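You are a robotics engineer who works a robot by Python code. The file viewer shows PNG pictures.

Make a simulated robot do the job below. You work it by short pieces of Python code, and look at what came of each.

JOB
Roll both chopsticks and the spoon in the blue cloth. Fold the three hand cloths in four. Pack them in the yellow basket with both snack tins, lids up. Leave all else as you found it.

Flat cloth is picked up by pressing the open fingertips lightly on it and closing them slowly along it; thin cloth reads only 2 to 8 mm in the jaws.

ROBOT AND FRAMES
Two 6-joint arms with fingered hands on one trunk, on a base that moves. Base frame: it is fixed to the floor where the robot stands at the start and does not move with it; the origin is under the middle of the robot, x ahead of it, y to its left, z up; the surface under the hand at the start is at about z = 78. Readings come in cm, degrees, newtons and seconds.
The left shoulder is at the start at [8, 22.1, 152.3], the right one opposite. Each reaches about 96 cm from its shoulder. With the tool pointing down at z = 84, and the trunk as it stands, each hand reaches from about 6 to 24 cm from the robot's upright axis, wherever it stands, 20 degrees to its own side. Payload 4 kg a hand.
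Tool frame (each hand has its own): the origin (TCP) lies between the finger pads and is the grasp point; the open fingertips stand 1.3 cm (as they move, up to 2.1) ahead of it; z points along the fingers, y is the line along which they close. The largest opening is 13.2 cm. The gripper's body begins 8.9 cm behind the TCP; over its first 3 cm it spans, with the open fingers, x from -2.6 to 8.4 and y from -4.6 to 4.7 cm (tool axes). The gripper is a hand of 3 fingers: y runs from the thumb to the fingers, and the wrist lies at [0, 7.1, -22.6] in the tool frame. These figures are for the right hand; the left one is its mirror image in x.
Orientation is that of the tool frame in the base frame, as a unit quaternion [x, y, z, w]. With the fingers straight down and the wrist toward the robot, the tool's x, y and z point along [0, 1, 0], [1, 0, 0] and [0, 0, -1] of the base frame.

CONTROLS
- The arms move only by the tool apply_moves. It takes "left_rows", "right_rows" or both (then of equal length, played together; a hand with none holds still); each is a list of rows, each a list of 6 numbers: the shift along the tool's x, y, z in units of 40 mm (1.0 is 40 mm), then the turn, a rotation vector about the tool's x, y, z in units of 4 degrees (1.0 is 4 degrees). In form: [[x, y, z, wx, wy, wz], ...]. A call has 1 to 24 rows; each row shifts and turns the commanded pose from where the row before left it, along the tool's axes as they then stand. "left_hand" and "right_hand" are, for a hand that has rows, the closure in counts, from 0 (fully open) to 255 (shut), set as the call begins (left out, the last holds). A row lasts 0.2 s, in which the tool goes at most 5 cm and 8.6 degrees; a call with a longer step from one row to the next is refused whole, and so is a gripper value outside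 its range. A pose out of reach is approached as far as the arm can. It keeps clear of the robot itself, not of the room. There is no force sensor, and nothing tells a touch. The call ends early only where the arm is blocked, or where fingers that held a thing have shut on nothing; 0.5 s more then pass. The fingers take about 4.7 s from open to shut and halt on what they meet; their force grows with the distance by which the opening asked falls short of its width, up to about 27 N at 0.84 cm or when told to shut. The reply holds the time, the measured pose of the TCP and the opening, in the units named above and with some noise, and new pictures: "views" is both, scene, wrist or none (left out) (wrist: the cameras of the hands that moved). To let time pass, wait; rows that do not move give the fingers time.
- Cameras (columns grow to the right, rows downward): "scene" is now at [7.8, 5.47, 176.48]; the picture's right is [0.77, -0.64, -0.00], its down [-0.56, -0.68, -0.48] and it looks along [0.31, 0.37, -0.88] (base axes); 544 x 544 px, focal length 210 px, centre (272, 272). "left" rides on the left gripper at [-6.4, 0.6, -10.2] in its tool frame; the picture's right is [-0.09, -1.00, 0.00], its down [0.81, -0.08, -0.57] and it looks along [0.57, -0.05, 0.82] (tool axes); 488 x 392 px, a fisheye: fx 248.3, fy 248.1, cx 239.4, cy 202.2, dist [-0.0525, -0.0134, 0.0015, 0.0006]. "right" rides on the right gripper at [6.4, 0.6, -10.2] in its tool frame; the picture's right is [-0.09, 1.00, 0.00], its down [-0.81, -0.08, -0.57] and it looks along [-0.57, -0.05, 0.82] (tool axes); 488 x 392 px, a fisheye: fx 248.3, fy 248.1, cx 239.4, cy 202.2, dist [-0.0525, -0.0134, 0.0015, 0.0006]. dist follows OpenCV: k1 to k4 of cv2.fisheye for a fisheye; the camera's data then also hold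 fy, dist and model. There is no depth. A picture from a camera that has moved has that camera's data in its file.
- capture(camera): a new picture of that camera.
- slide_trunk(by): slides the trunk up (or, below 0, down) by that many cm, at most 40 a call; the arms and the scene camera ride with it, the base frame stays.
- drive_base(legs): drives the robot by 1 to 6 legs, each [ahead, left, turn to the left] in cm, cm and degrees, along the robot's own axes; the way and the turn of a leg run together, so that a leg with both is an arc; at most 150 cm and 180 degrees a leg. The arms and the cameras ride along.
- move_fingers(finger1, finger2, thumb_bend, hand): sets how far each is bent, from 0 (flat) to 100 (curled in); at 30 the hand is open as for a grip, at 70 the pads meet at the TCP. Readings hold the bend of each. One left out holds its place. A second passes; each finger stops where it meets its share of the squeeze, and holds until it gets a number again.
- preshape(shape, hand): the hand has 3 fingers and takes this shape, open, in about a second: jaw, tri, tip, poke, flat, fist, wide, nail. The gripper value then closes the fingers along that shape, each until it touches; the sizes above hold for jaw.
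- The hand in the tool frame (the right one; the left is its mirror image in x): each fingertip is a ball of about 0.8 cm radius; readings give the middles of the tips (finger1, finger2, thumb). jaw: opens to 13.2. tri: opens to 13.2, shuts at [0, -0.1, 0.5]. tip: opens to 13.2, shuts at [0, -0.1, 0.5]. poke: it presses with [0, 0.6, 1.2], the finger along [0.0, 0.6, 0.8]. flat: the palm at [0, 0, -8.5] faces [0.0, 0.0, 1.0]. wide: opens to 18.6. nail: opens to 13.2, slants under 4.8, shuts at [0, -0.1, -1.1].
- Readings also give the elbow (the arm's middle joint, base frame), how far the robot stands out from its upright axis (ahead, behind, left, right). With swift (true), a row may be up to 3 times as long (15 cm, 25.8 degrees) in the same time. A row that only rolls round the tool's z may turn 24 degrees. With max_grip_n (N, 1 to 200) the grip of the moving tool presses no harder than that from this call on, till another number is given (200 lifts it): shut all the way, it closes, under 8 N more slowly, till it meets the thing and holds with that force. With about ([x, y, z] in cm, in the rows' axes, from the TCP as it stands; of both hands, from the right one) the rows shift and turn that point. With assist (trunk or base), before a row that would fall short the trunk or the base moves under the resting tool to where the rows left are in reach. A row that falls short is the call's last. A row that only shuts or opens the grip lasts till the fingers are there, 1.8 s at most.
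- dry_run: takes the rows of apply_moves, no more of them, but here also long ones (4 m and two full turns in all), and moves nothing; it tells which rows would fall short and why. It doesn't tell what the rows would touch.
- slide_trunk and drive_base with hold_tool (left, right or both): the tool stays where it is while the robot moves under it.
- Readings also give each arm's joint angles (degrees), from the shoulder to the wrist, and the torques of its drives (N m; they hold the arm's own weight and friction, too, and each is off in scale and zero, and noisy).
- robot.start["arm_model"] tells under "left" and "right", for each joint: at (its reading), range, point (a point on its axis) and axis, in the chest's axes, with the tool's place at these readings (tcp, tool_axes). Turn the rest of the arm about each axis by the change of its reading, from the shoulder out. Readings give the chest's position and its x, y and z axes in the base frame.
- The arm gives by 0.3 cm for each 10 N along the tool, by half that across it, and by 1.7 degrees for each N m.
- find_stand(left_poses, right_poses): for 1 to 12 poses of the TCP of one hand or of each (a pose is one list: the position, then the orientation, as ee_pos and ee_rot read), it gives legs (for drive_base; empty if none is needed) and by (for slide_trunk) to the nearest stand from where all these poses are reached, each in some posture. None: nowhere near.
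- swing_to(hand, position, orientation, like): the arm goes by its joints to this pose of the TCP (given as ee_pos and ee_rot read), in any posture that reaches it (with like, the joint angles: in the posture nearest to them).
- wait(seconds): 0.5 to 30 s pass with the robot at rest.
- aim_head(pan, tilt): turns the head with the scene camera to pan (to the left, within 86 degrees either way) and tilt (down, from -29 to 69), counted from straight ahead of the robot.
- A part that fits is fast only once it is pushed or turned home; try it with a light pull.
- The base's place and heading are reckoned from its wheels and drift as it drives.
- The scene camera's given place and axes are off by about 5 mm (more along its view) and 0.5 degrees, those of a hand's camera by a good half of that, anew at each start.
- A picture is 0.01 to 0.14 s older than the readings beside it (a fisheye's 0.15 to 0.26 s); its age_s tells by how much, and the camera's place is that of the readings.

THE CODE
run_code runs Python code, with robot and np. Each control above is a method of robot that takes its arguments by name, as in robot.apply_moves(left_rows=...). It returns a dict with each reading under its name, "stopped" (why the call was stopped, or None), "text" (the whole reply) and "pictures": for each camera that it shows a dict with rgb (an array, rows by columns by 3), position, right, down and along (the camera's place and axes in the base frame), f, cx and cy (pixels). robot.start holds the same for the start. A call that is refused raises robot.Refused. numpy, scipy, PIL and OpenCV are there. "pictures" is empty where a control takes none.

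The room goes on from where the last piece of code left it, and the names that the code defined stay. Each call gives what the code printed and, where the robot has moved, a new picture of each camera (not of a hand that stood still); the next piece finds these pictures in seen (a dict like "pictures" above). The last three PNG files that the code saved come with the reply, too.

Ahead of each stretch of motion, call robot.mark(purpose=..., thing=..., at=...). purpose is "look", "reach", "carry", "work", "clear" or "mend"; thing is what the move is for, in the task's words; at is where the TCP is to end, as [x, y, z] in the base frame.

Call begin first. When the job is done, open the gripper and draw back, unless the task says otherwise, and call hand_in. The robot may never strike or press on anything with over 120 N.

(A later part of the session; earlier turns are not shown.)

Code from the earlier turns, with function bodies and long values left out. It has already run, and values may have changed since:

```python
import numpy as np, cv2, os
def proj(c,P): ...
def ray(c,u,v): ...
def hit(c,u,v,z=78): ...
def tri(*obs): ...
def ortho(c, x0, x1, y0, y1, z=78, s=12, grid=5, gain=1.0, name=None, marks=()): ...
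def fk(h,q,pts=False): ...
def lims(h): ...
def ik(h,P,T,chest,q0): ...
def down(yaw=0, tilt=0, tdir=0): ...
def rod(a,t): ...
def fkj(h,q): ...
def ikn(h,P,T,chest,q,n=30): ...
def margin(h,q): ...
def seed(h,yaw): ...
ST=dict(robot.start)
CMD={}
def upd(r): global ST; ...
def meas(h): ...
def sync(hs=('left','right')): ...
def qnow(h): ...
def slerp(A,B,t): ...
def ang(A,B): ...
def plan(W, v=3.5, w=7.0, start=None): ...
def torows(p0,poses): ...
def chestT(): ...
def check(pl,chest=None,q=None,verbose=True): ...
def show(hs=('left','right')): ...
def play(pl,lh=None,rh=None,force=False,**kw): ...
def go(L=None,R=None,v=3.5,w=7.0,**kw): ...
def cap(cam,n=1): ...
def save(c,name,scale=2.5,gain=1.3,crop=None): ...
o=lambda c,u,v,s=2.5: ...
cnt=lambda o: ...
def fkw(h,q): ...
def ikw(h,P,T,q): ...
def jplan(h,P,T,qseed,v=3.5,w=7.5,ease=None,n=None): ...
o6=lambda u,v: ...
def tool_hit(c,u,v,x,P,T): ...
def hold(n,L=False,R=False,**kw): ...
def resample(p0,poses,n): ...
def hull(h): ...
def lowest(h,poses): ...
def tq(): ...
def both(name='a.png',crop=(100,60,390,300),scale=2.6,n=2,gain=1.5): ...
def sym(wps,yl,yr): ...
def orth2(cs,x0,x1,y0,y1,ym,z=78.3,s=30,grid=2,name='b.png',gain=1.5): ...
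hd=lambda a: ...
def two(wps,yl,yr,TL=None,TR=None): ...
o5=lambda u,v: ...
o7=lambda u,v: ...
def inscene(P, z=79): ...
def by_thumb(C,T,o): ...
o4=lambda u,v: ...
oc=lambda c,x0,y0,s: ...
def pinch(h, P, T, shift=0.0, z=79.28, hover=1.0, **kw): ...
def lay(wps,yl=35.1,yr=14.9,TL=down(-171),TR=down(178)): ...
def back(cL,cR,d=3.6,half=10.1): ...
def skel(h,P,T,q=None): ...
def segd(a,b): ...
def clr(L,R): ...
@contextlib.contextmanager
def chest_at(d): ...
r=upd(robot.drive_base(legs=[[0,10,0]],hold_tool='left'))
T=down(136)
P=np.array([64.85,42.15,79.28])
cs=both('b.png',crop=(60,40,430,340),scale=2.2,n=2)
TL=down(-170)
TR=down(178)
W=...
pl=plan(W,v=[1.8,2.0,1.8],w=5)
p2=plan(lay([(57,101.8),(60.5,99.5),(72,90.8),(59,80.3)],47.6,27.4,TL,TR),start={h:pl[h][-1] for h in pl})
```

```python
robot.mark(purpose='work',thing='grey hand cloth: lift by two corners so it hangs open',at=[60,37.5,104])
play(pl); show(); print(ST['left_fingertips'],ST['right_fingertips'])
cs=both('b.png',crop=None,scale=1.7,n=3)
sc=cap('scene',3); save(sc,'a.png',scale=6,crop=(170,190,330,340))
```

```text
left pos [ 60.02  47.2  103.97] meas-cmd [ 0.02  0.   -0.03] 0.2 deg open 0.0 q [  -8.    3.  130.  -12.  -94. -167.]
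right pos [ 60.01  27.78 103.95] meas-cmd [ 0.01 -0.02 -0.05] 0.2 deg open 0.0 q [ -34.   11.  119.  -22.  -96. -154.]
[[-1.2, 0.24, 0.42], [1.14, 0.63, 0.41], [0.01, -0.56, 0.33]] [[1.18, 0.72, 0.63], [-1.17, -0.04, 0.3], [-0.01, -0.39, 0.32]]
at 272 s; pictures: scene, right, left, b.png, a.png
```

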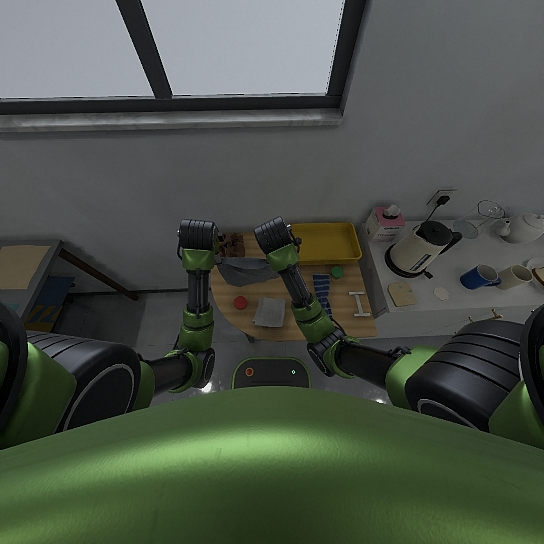

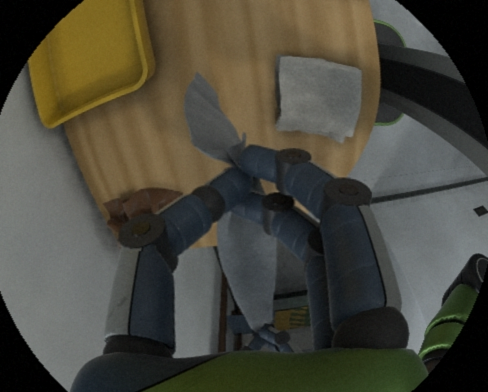

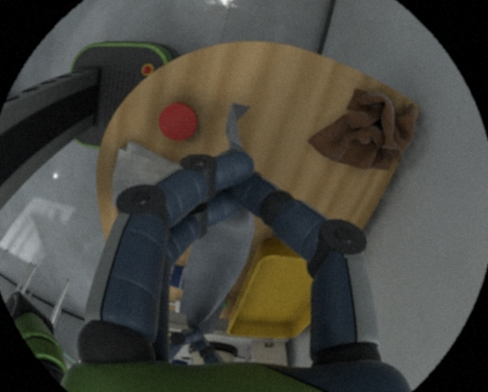

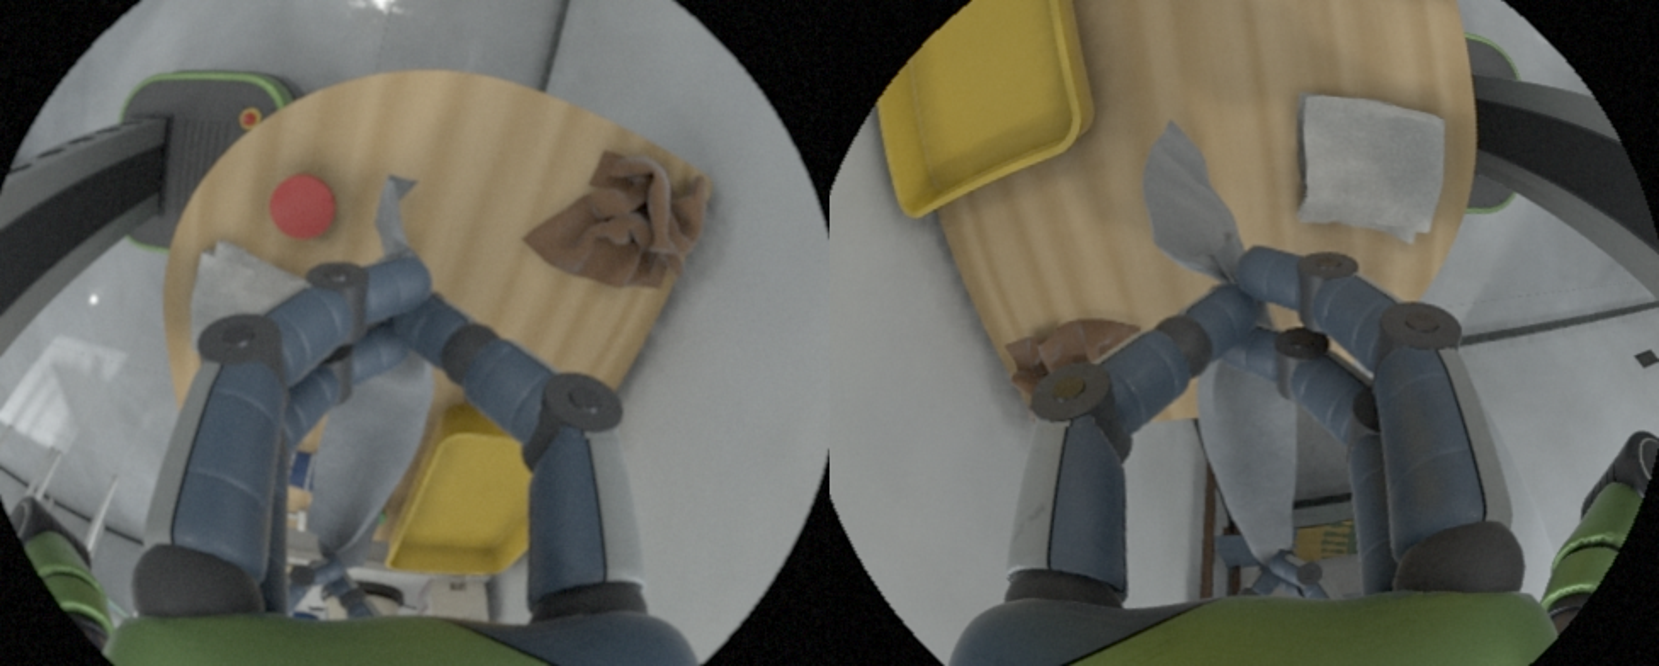

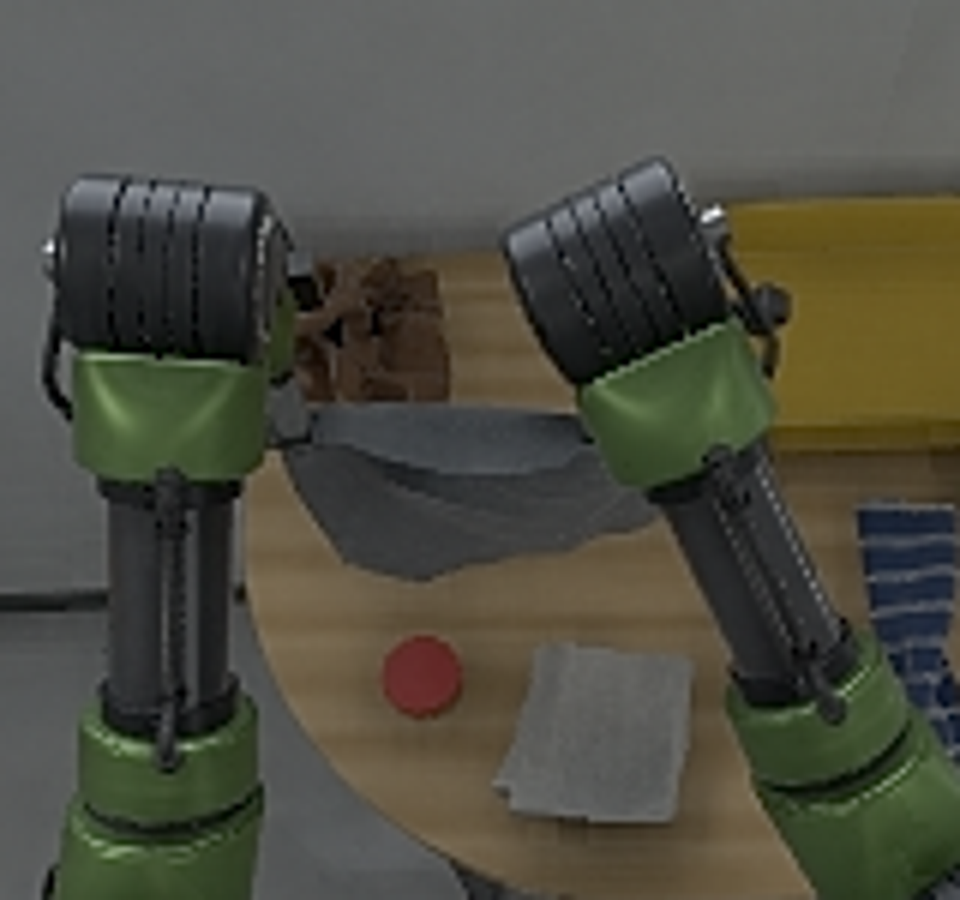

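```python
cs={h:cap(h,6) for h in ('left','right')}
save(cs['left'],'a.png',scale=4,gain=1.5,crop=(140,80,330,370))
save(cs['right'],'b.png',scale=4,gain=1.5,crop=(150,50,340,370))
sc=cap('scene',8); save(sc,'c.png',scale=14,gain=1.7,crop=(205,245,290,300))
```

```text
at 276 s; pictures: a.png, b.png, c.png
```

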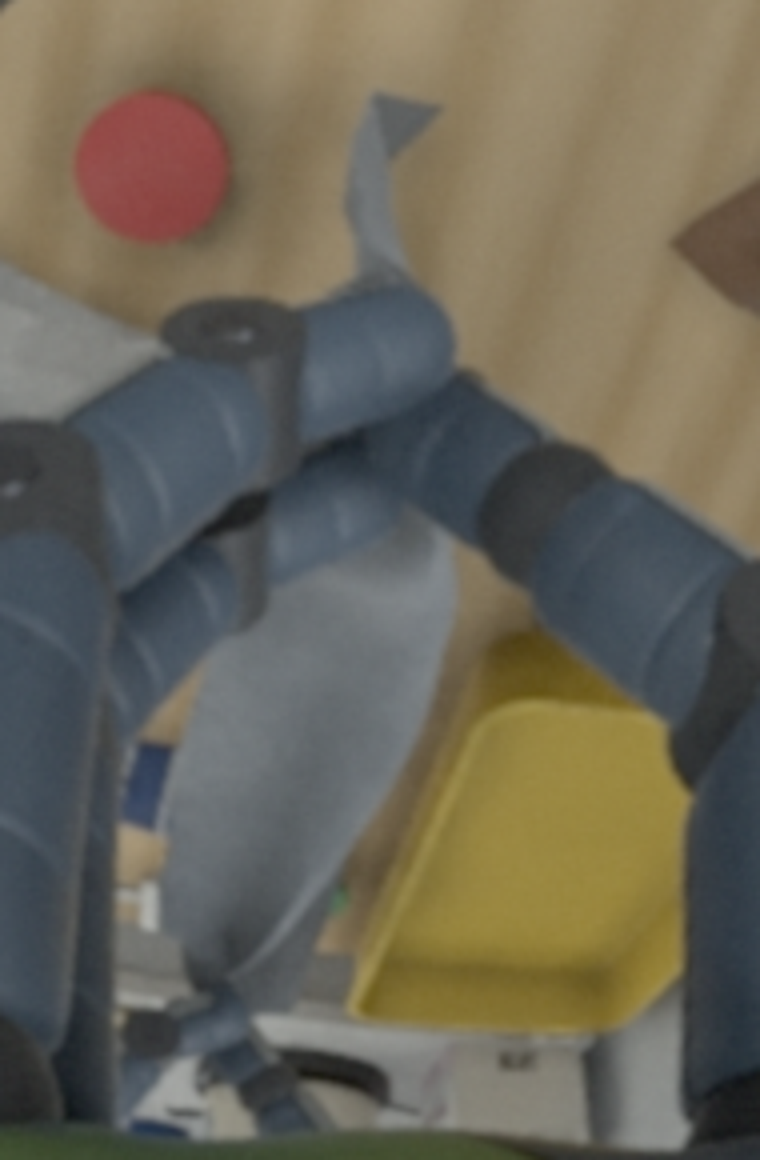

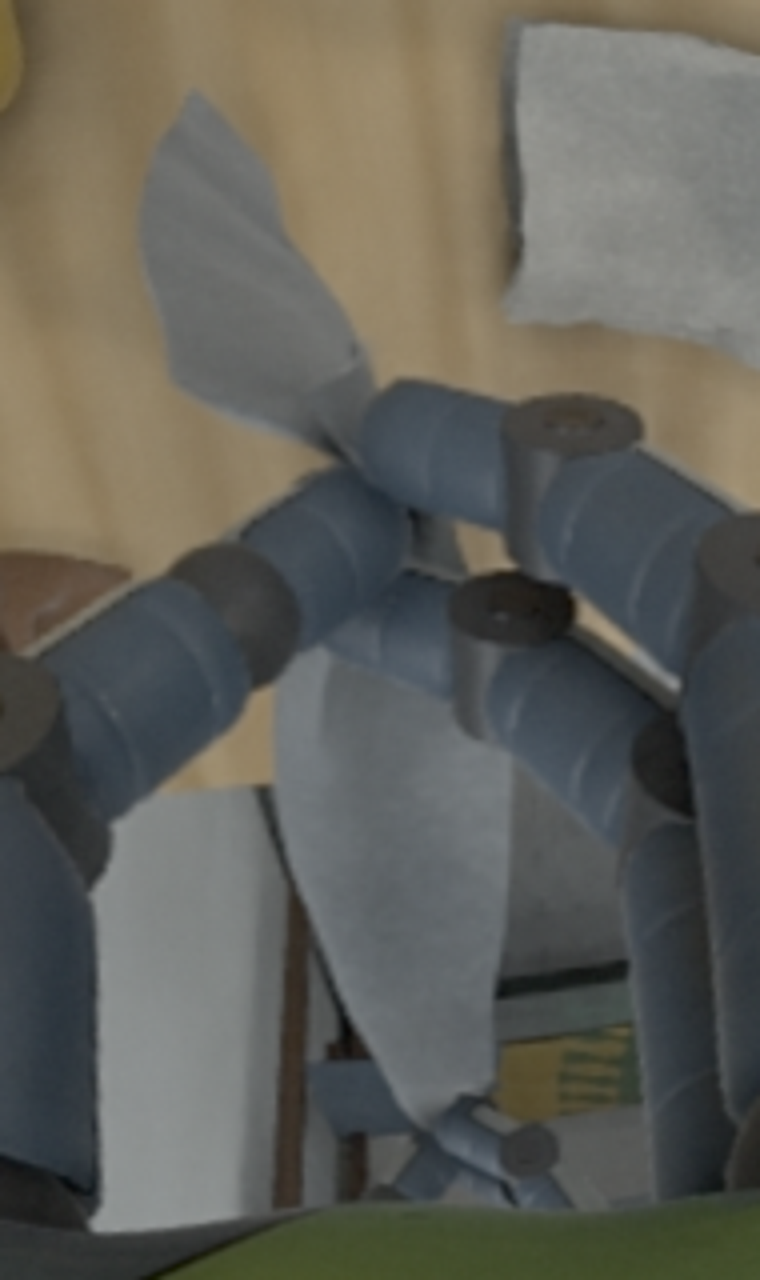

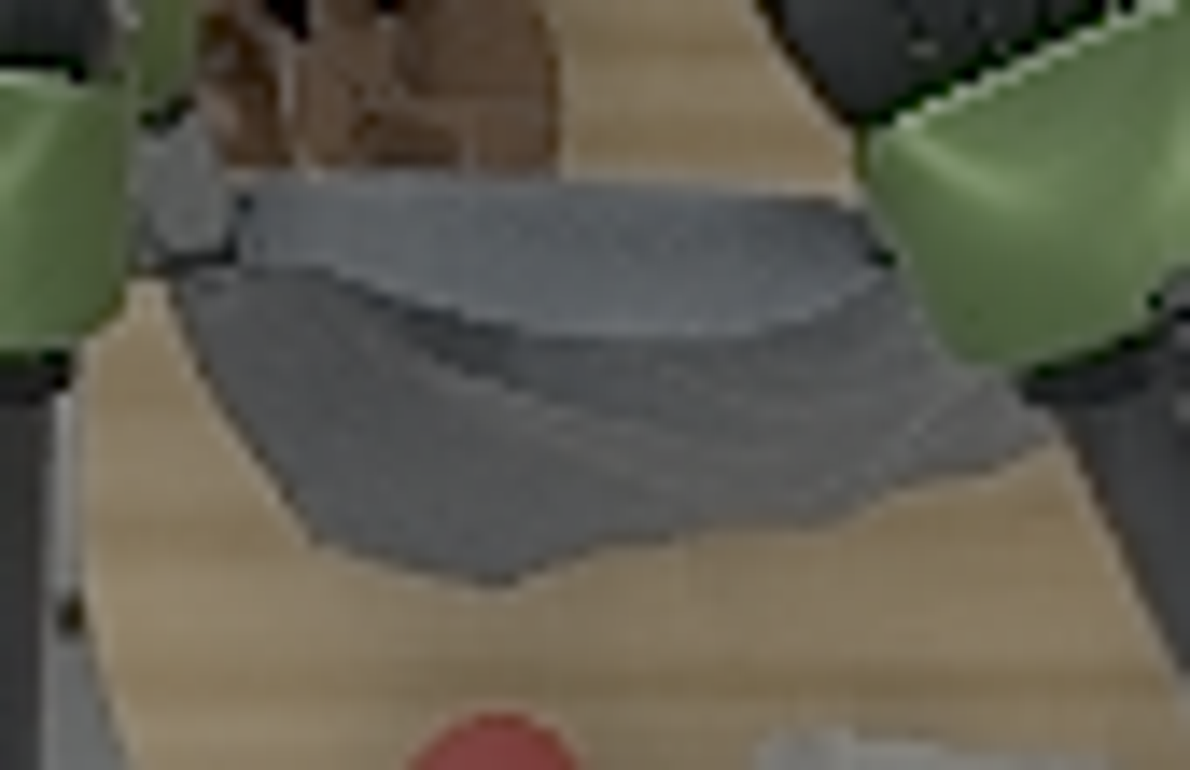

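```python
L=oc(cs['left'],140,80,4); R=oc(cs['right'],150,50,4); S=oc(sc,205,245,14)
print(tri(L(375,93),S(315,545)))
print(tri(L(392,160),S(500,585)))
print(tri(L(345,200),S(500,585)))
print(tri(R(195,92),S(1050,440)))
for z in (78,80,82,84): print(z,hit(*L(440,107),z).round(1),hit(*L(375,93),z).round(1),hit(*L(392,160),z).round(1),hit(*R(195,92),z).round(1), hit(*S(500,585),z).round(1))
```

```text
(array([59.32181228, 47.42714549, 85.80653927]), [array([0.5, 0.9]), array([-0.2,  0.2])])
(array([61.13913354, 43.16752666, 78.00642134]), [array([1.7, 2.5]), array([-0.7,  0.8])])
(array([59.61283023, 42.47229772, 81.70969694]), [array([1.3, 1.9]), array([-0.5,  0.6])])
(array([65.15513128, 23.92268144, 80.87472146]), [array([-0.8,  5.3]), array([1.6, 0.5])])
78 [61.9 46.  78. ] [59.5 45.9 78. ] [60.8 43.5 78. ] [65.4 23.3 78. ] [61.5 42.9 78. ]
80 [61.7 46.4 80. ] [59.4 46.3 80. ] [60.7 44.  80. ] [65.1 23.2 80. ] [60.6 42.6 80. ]
82 [61.5 46.8 82. ] [59.4 46.7 82. ] [60.5 44.6 82. ] [64.7 23.1 82. ] [59.8 42.2 82. ]
84 [61.3 47.2 84. ] [59.3 47.1 84. ] [60.4 45.1 84. ] [64.4 23.  84. ] [58.9 41.9 84. ]
at 276 s; pictures: none, as the robot has not moved
```

```python
robot.mark(purpose='work',thing='grey hand cloth: lay the lower half',at=[72.5,38.5,90.8])
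TL=down(-169)
pl=plan(lay([(56.5,103.6),(57.5,101.8),(64.5,100.3),(72.5,90.8)],48.5,28.5,TL,TR),v=[1.5,1.0,1.5,1.6]); check(pl)
play(pl); show(); print(ST['left_fingertips'],ST['right_fingertips'])
cs=both('b.png',crop=None,scale=1.7,n=3)
orth2(cs,52,80,18,58,38.5,z=78.2,s=28,name='a.png')
sc=cap('scene',3); ortho(sc,45,90,15,60,z=78.3,s=20,gain=1.4,name='c.png')
```

```text
check left 19 rows; margins [100.  63.  12. 153.  21.   4.] err 0.01 max dq 4 end q [  -4.   13.   93.  -10.  -67. -165.]
 check right 19 rows; margins [ 70.  74.  25. 140.  18.  19.] err 0.01 max dq 4 end q [ -27.   21.   81.  -19.  -67. -150.]
left pos [72.5  48.59 90.81] meas-cmd [0.   0.09 0.01] 0.2 deg open 0.0 q [  -4.   12.   95.  -10.  -68. -164.]
right pos [72.65 28.51 90.79] meas-cmd [ 0.    0.01 -0.01] 0.2 deg open 0.0 q [ -27.   20.   83.  -19.  -68. -150.]
[[-1.2, 0.24, 0.42], [1.14, 0.63, 0.41], [0.01, -0.56, 0.33]] [[1.18, 0.72, 0.63], [-1.17, -0.04, 0.3], [-0.01, -0.34, 0.27]]
at 283 s; pictures: scene, right, left, b.png, a.png, c.png
```

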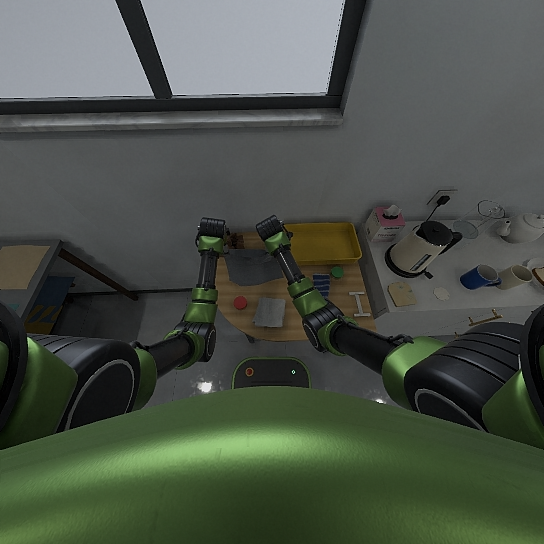

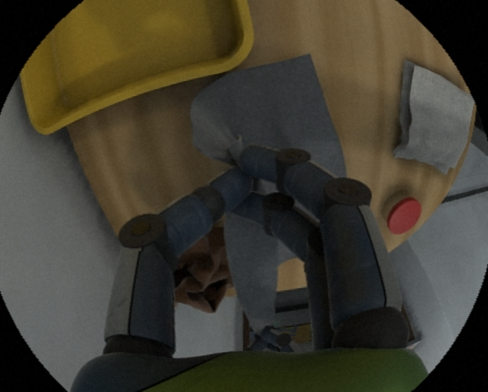

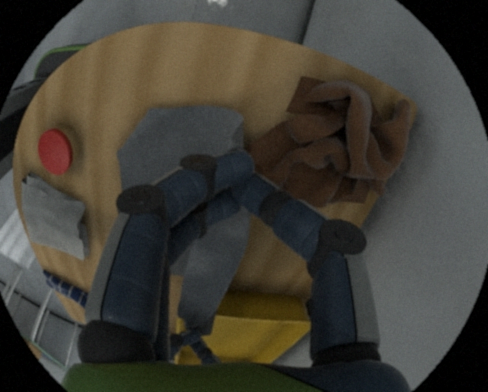

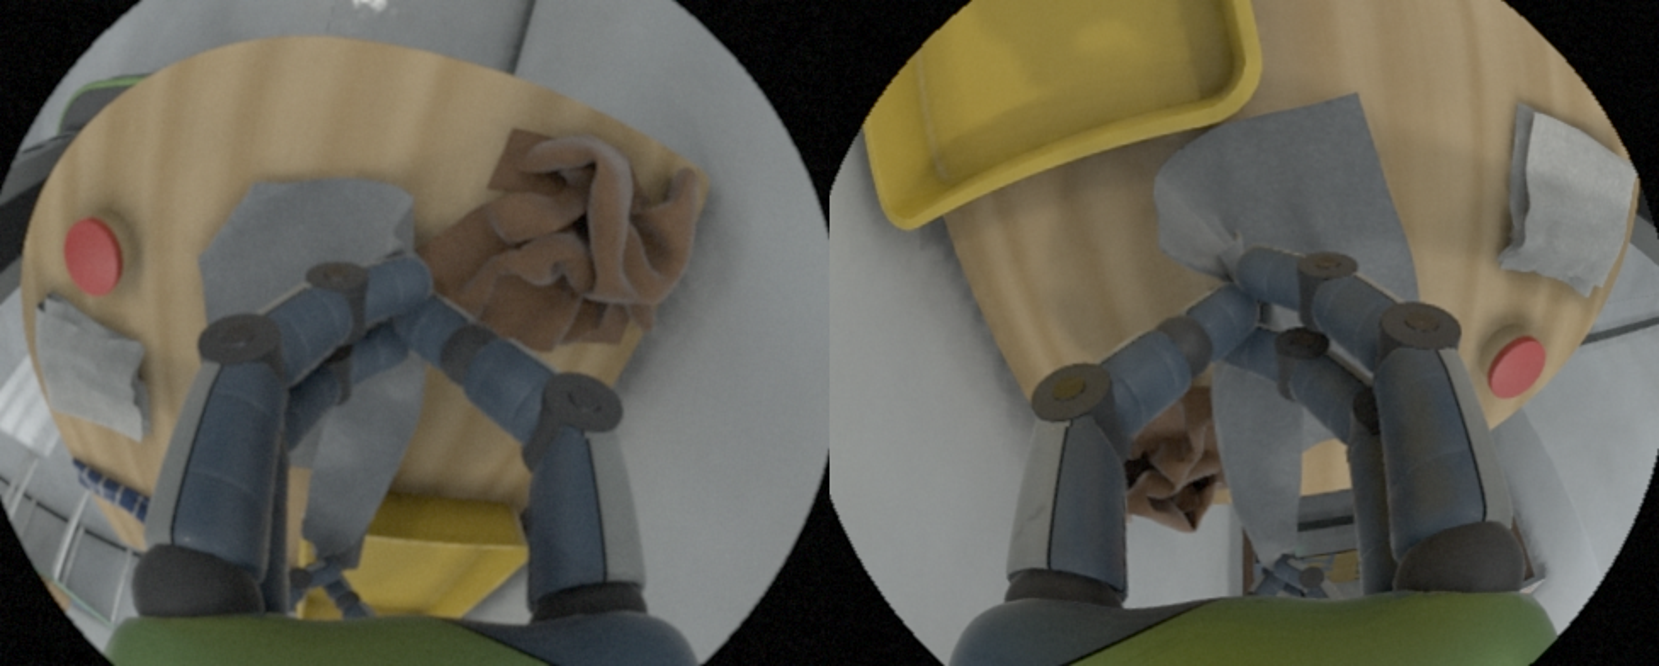

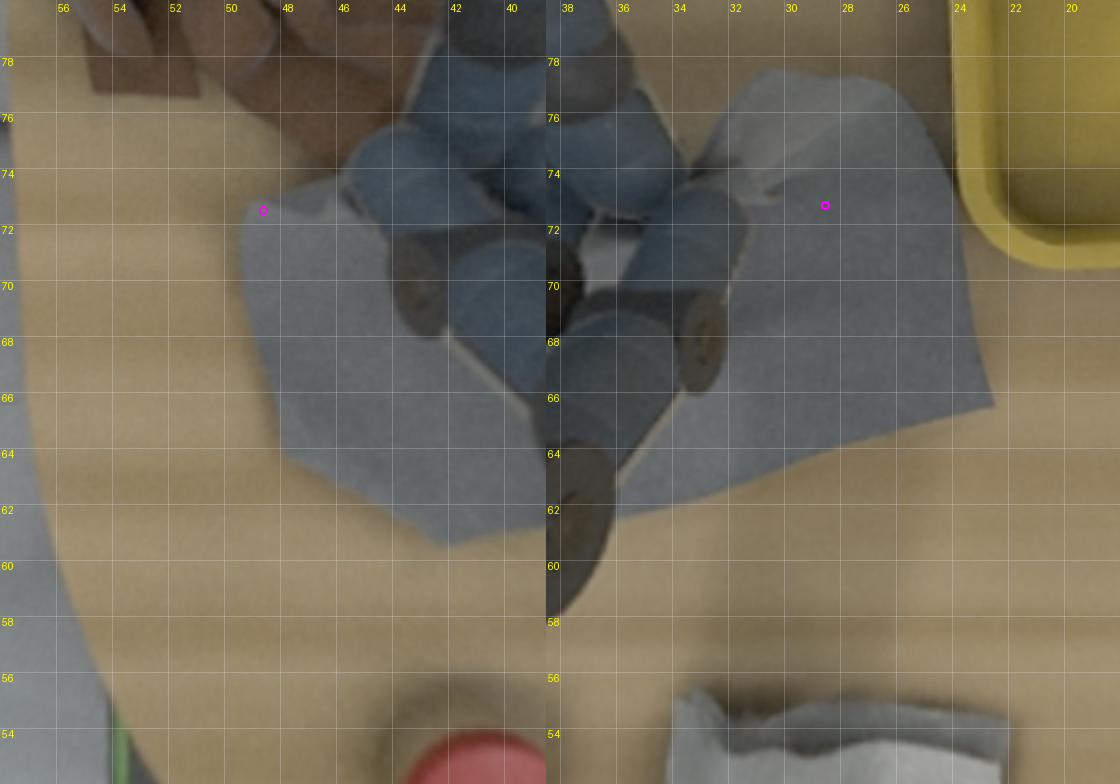

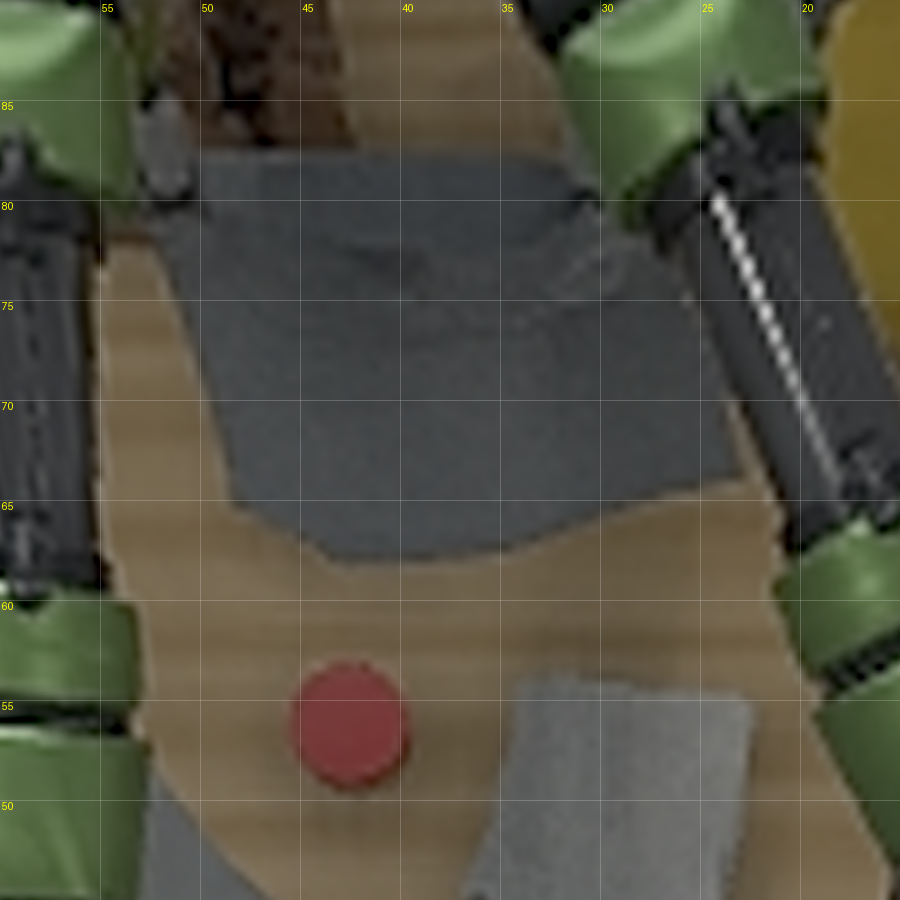

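```python
robot.mark(purpose='mend',thing='grey hand cloth: drag it so the tucked corner rolls out',at=[81,40,90.5])
pl=plan(lay([(81,90.5)],50,30,TL,TR),v=[1.2]); check(pl)
play(pl); show(); print(ST['left_fingertips'],ST['right_fingertips'])
cs=both('b.png',crop=None,scale=1.7,n=3)
orth2(cs,56,84,18,58,38.5,z=78.2,s=28,name='a.png')
sc=cap('scene',3); ortho(sc,45,90,15,60,z=78.3,s=20,gain=1.4,name='c.png')
```

```text
check left 8 rows; margins [104.  80.  56. 154.  48.   6.] err 0.00 max dq 3 end q [  -1.   26.   73.   -9.  -60. -166.]
 check right 8 rows; margins [ 81.  88.  55. 144.  49.  22.] err 0.00 max dq 4 end q [ -24.   36.   57.  -20.  -57. -149.]
left pos [80.97 50.03 90.5 ] meas-cmd [-0.03  0.03  0.  ] 0.2 deg open 0.0 q [  -2.   25.   75.  -10.  -61. -166.]
right pos [81.19 29.95 90.56] meas-cmd [ 0.04 -0.05  0.06] 0.1 deg open 0.0 q [ -24.   35.   59.  -19.  -58. -149.]
[[-1.2, 0.24, 0.42], [1.14, 0.63, 0.41], [0.01, -0.56, 0.33]] [[1.18, 0.72, 0.63], [-1.17, -0.04, 0.3], [-0.01, -0.34, 0.27]]
at 287 s; pictures: scene, right, left, b.png, a.png, c.png
```

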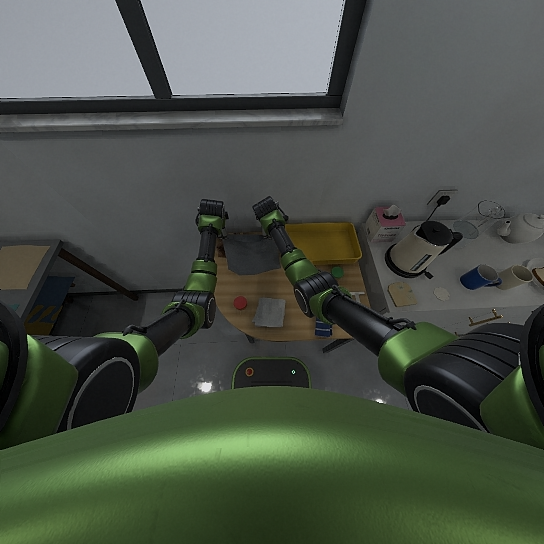

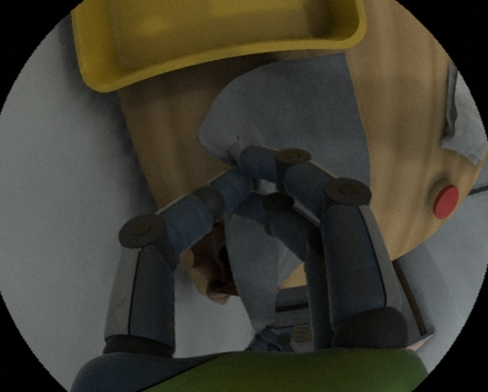

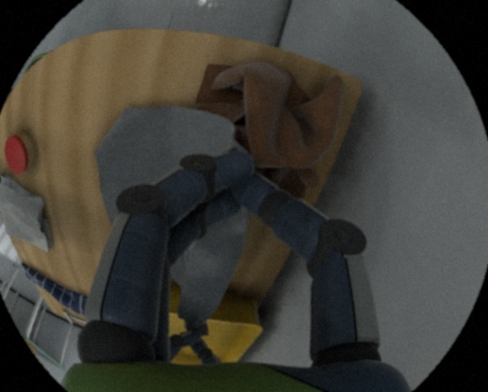

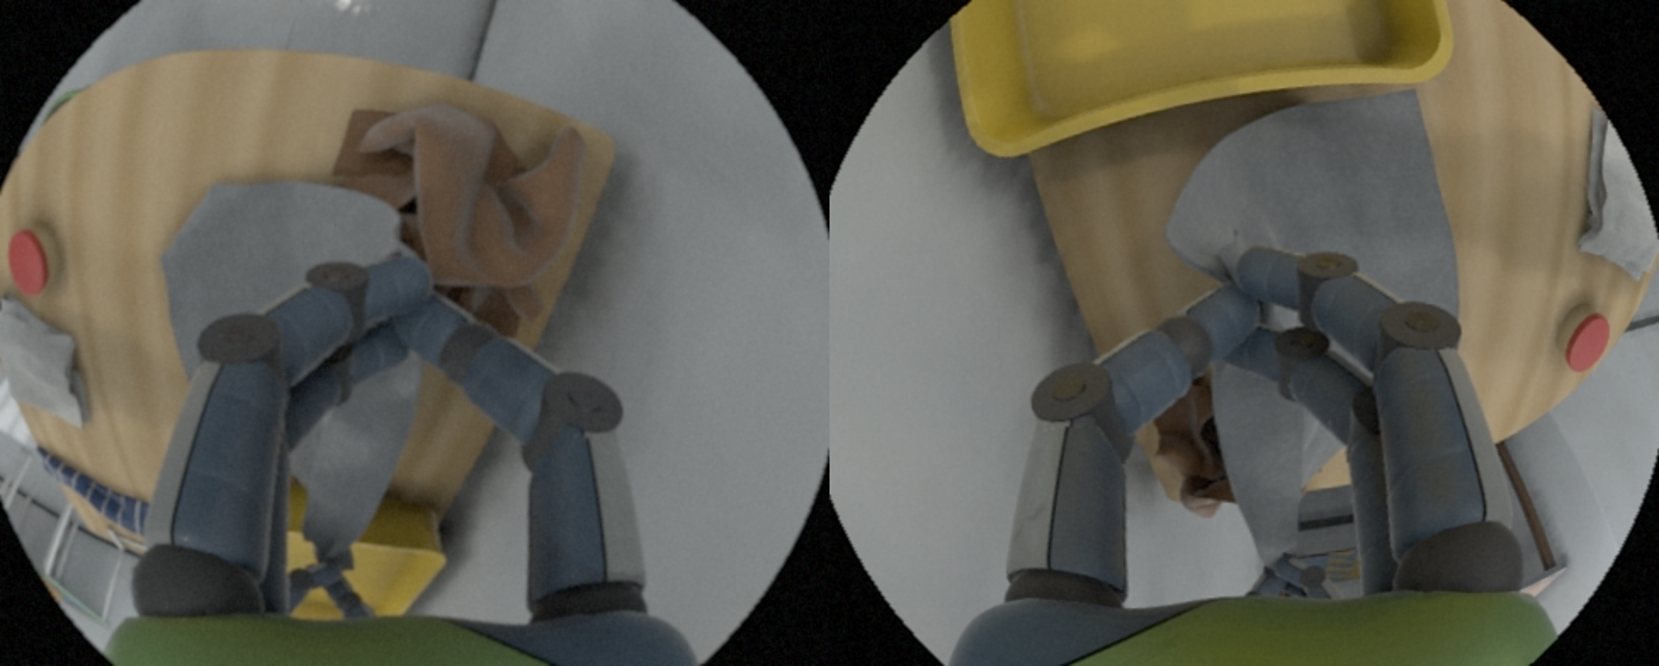

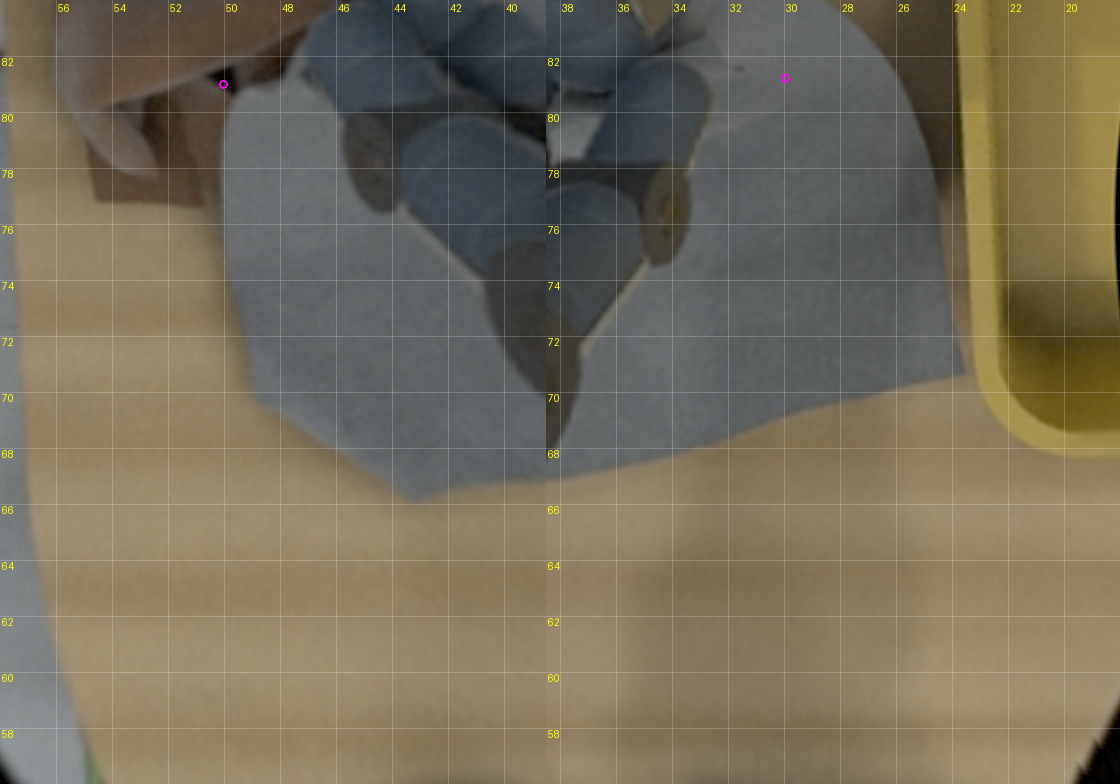

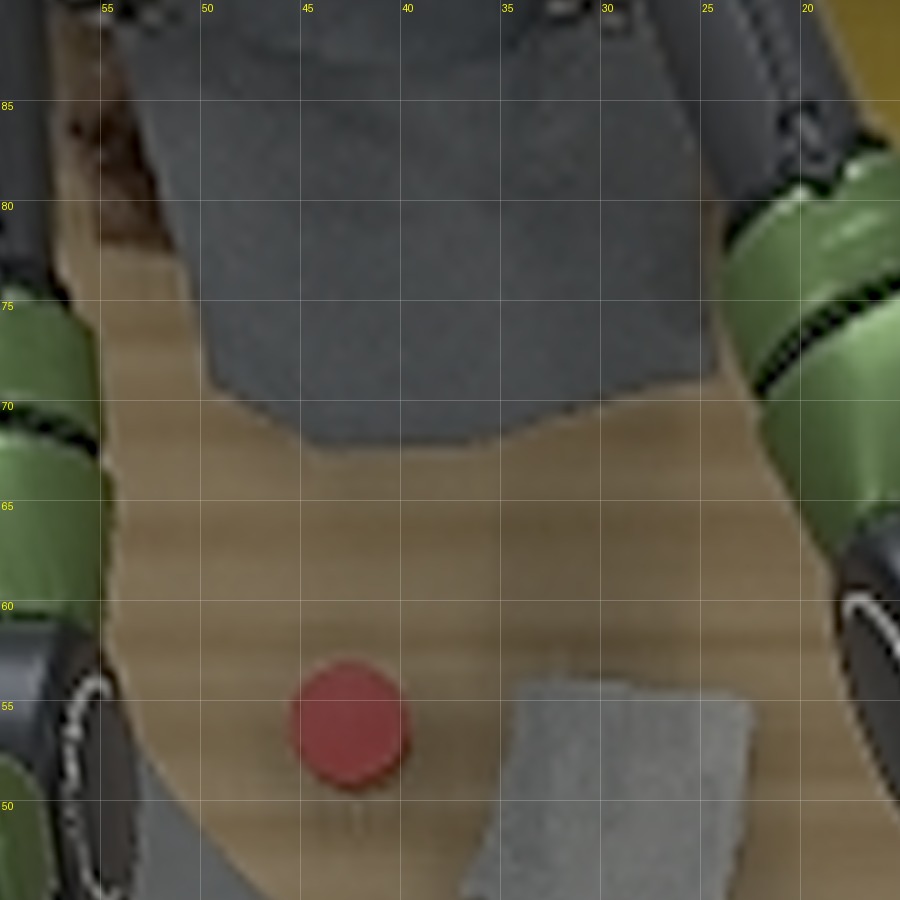

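```python
robot.mark(purpose='mend',thing='grey hand cloth: lift it to free the tucked corner',at=[76,39,106])
pl=plan(lay([(77.5,98),(76,106)],49,29,TL,TR),v=[2.2,2.2]); check(pl)
play(pl); show(); print(ST['left_fingertips'],ST['right_fingertips'])
robot.wait(seconds=0.5) if False else None
cs={h:cap(h,5) for h in ('left','right')}
save(cs['left'],'a.png',scale=5,gain=1.5,crop=(160,60,330,230))
save(cs['right'],'b.png',scale=3,gain=1.5,crop=(120,30,360,370))
sc=cap('scene',8); save(sc,'c.png',scale=12,gain=1.7,crop=(205,210,295,280))
```

```text
check left 8 rows; margins [104.  89.  46. 155.  27.   3.] err 0.00 max dq 5 end q [  -3.   25.  101.   -9.  -88. -169.]
 check right 8 rows; margins [ 82.  90.  58. 145.  30.  15.] err 0.00 max dq 6 end q [ -25.   33.   89.  -17.  -85. -157.]
left pos [ 75.94  49.01 105.98] meas-cmd [-0.06  0.01 -0.02] 0.2 deg open 0.0 q [  -3.   25.  103.   -9.  -88. -169.]
right pos [ 76.17  28.97 106.04] meas-cmd [ 0.02 -0.03  0.04] 0.2 deg open 0.0 q [ -25.   32.   90.  -17.  -86. -157.]
[[-1.2, 0.24, 0.42], [1.14, 0.63, 0.41], [0.01, -0.56, 0.33]] [[1.18, 0.72, 0.63], [-1.17, -0.04, 0.3], [-0.01, -0.34, 0.27]]
at 291 s; pictures: scene, right, left, a.png, b.png, c.png
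```

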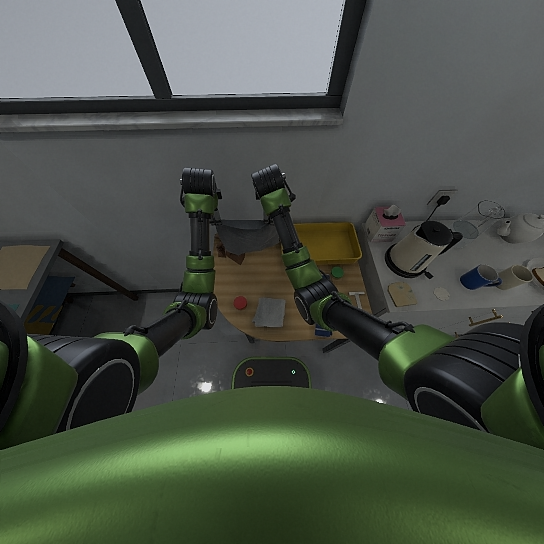

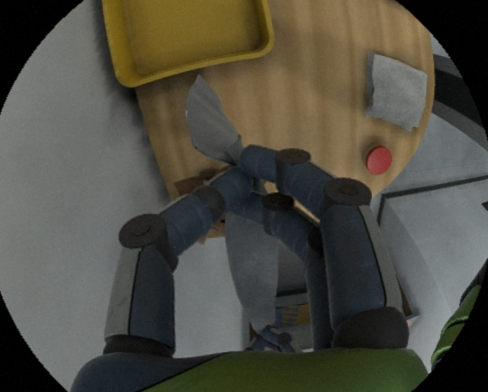

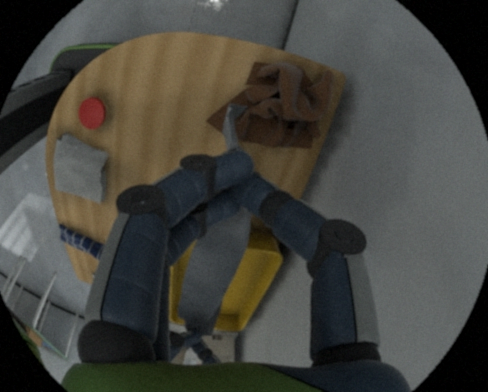

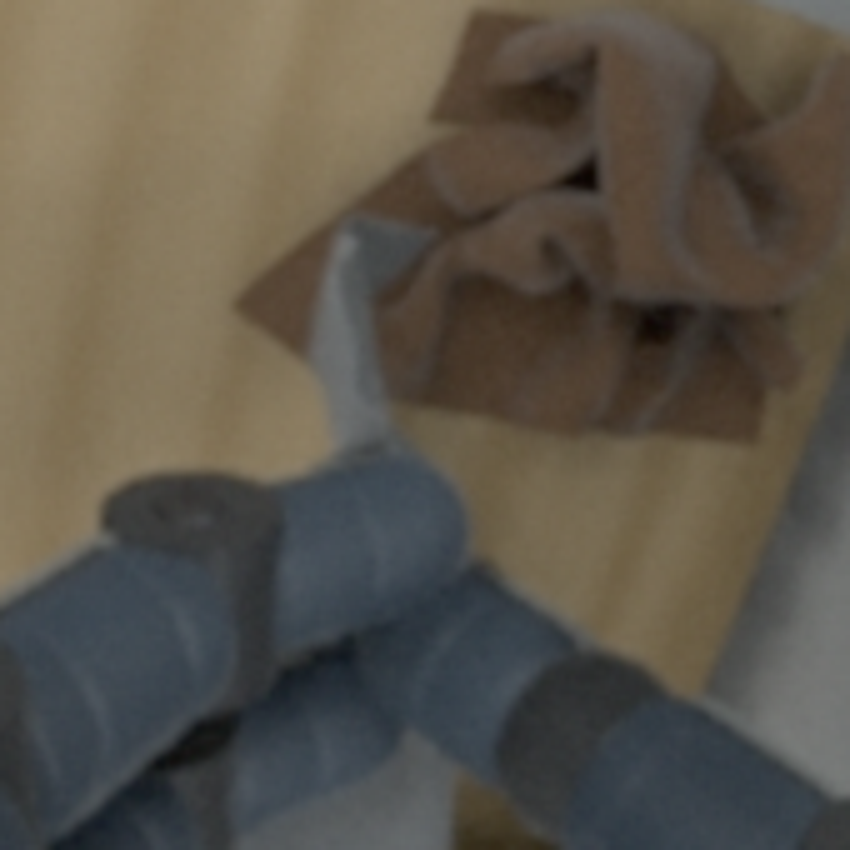

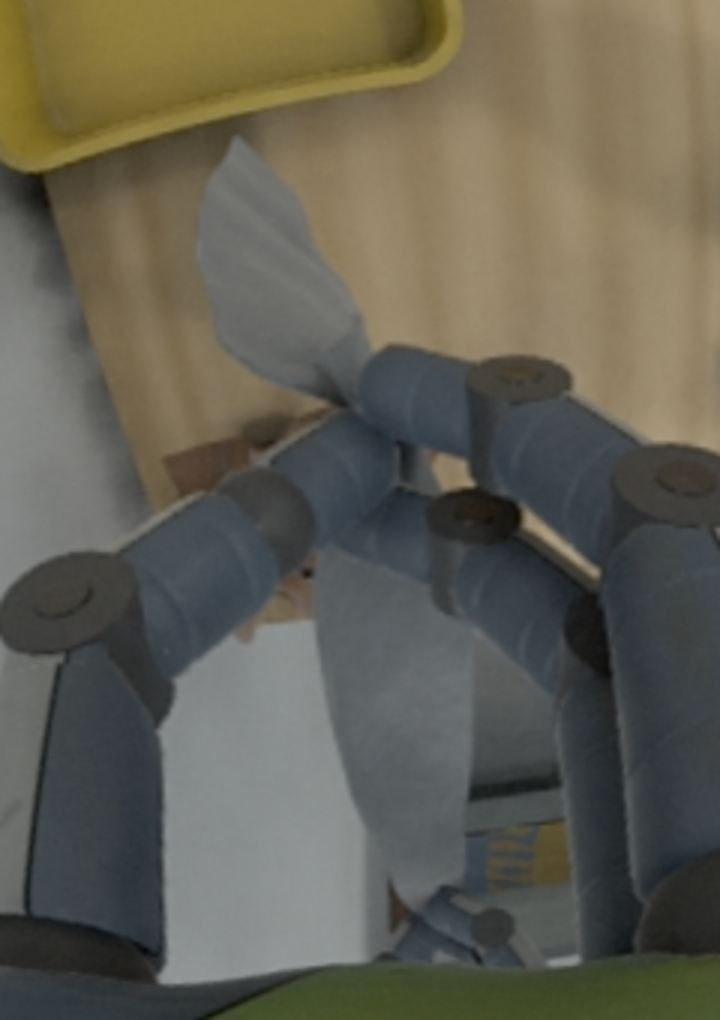

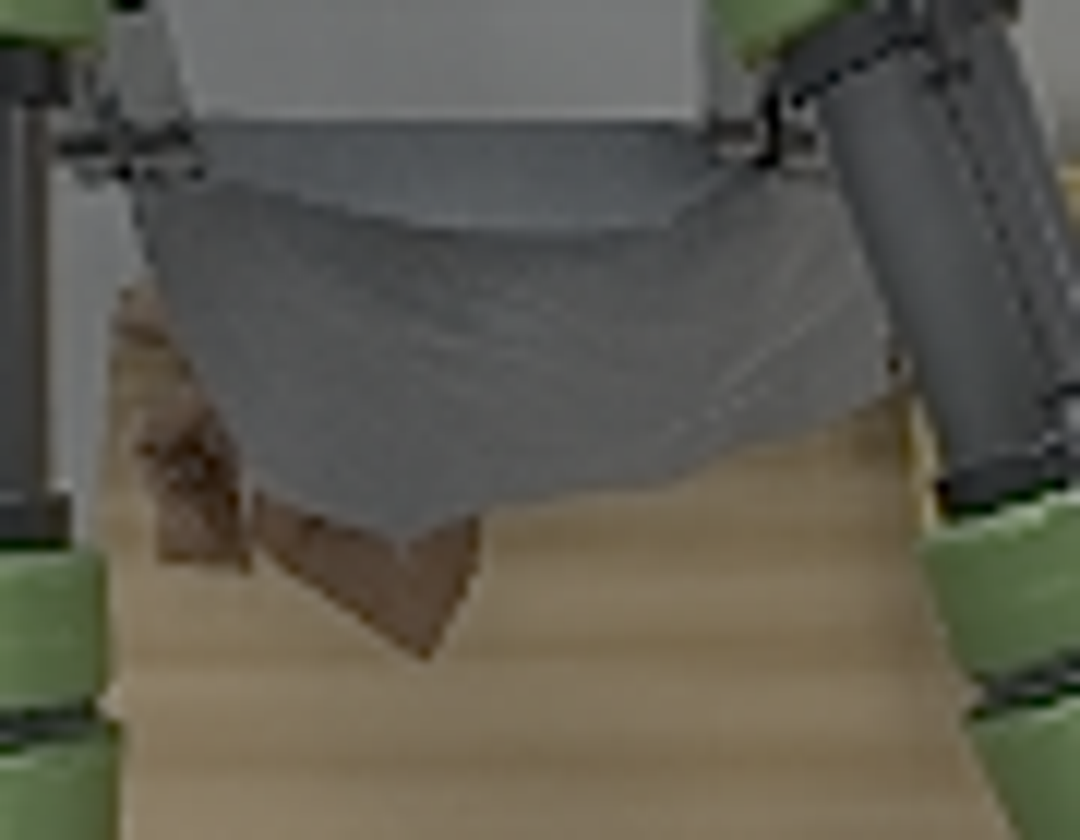

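```python
ortho(sc,34,70,20,62,z=78,s=22,grid=2,gain=1.4,name='a.png')
for dz in (6,9,12):
  with chest_at(np.array([0,0,dz])):
    print('--',dz)
    for (x,zl,zr,yl,yr) in [(43,104,104,52,32),(41.5,95.5,98.5,52,32.3),(72.5,90.8,90.8,48.5,28.5),(60,80.2,80.2,48,26)]:
        clr(([x,yl,zl],down(-165)),([x,yr,zr],down(178)))
```

```text
-- 6
qL [   0.  -31.  147.  -10.  -77. -166.] m 0.0 e0.0 qR [ -59.   -6.  128.  -34.  -98. -132.] m 17.0 e0.0 [(np.float64(17.9), 'body', 'body'), (np.float64(17.9), 'body', 'fore'), (np.float64(17.9), 'body', 'wrist')]
qL [   0.  -37.  135.  -11.  -59. -162.] m 10.0 e0.0 qR [ -61.  -10.  122.  -35.  -91. -124.] m 24.0 e0.0 [(np.float64(17.7), 'body', 'body'), (np.float64(17.7), 'fore', 'body'), (np.float64(17.7), 'wrist', 'body')]
qL [  -4.   12.   84.  -14.  -59. -157.] m 15.0 e0.0 qR [ -27.   20.   72.  -21.  -58. -146.] m 26.0 e0.0 [(np.float64(17.9), 'body', 'body'), (np.float64(17.9), 'body', 'fore'), (np.float64(17.9), 'body', 'wrist')]
qL [  -7.   -5.   87.  -20.  -45. -149.] m 23.0 e0.0 qR [ -32.    3.   78.  -28.  -49. -134.] m 38.0 e0.0 [(np.float64(19.9), 'body', 'body'), (np.float64(19.9), 'body', 'fore'), (np.float64(19.9), 'body', 'wrist')]
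-- 9
qL [   0.  -33.  142.  -10.  -71. -165.] m 5.0 e0.0 qR [ -59.   -8.  125.  -34.  -93. -129.] m 22.0 e0.0 [(np.float64(17.9), 'body', 'body'), (np.float64(17.9), 'body', 'fore'), (np.float64(17.9), 'body', 'wrist')]
qL [   0.  -37.  130.  -12.  -54. -161.] m 11.0 e0.0 qR [ -61.  -11.  118.  -35.  -87. -121.] m 28.0 e0.0 [(np.float64(17.7), 'body', 'body'), (np.float64(17.7), 'fore', 'body'), (np.float64(17.7), 'wrist', 'body')]
qL [  -4.   12.   79.  -15.  -54. -156.] m 16.0 e0.0 qR [ -27.   21.   66.  -23.  -53. -144.] m 28.0 e0.0 [(np.float64(17.9), 'body', 'body'), (np.float64(17.9), 'body', 'fore'), (np.float64(17.9), 'body', 'wrist')]
qL [  -7.   -4.   80.  -22.  -40. -146.] m 26.0 e0.0 qR [ -32.    5.   71.  -30.  -44. -130.] m 42.0 e0.0 [(np.float64(19.9), 'body', 'body'), (np.float64(19.9), 'body', 'fore'), (np.float64(19.9), 'body', 'wrist')]
-- 12
qL [   0.  -34.  138.  -11.  -65. -164.] m 8.0 e0.0 qR [ -59.   -9.  121.  -34.  -89. -126.] m 26.0 e0.0 [(np.float64(17.9), 'body', 'body'), (np.float64(17.9), 'body', 'fore'), (np.float64(17.9), 'body', 'wrist')]
qL [   0.  -37.  125.  -13.  -50. -160.] m 12.0 e0.0 qR [ -61.  -12.  114.  -35.  -83. -118.] m 32.0 e0.0 [(np.float64(17.7), 'body', 'body'), (np.float64(17.7), 'fore', 'body'), (np.float64(17.7), 'wrist', 'body')]
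qL [  -4.   13.   73.  -16.  -49. -154.] m 18.0 e0.0 qR [ -27.   22.   59.  -24.  -48. -141.] m 31.0 e0.0 [(np.float64(17.9), 'body', 'body'), (np.float64(17.9), 'body', 'fore'), (np.float64(17.9), 'body', 'wrist')]
qL [  -7.   -2.   73.  -25.  -35. -142.] m 30.0 e0.0 qR [ -32.    7.   62.  -34.  -39. -126.] m 46.0 e0.0 [(np.float64(19.9), 'body', 'body'), (np.float64(19.9), 'body', 'fore'), (np.float64(19.9), 'body', 'wrist')]
at 291 s; pictures: a.png
```

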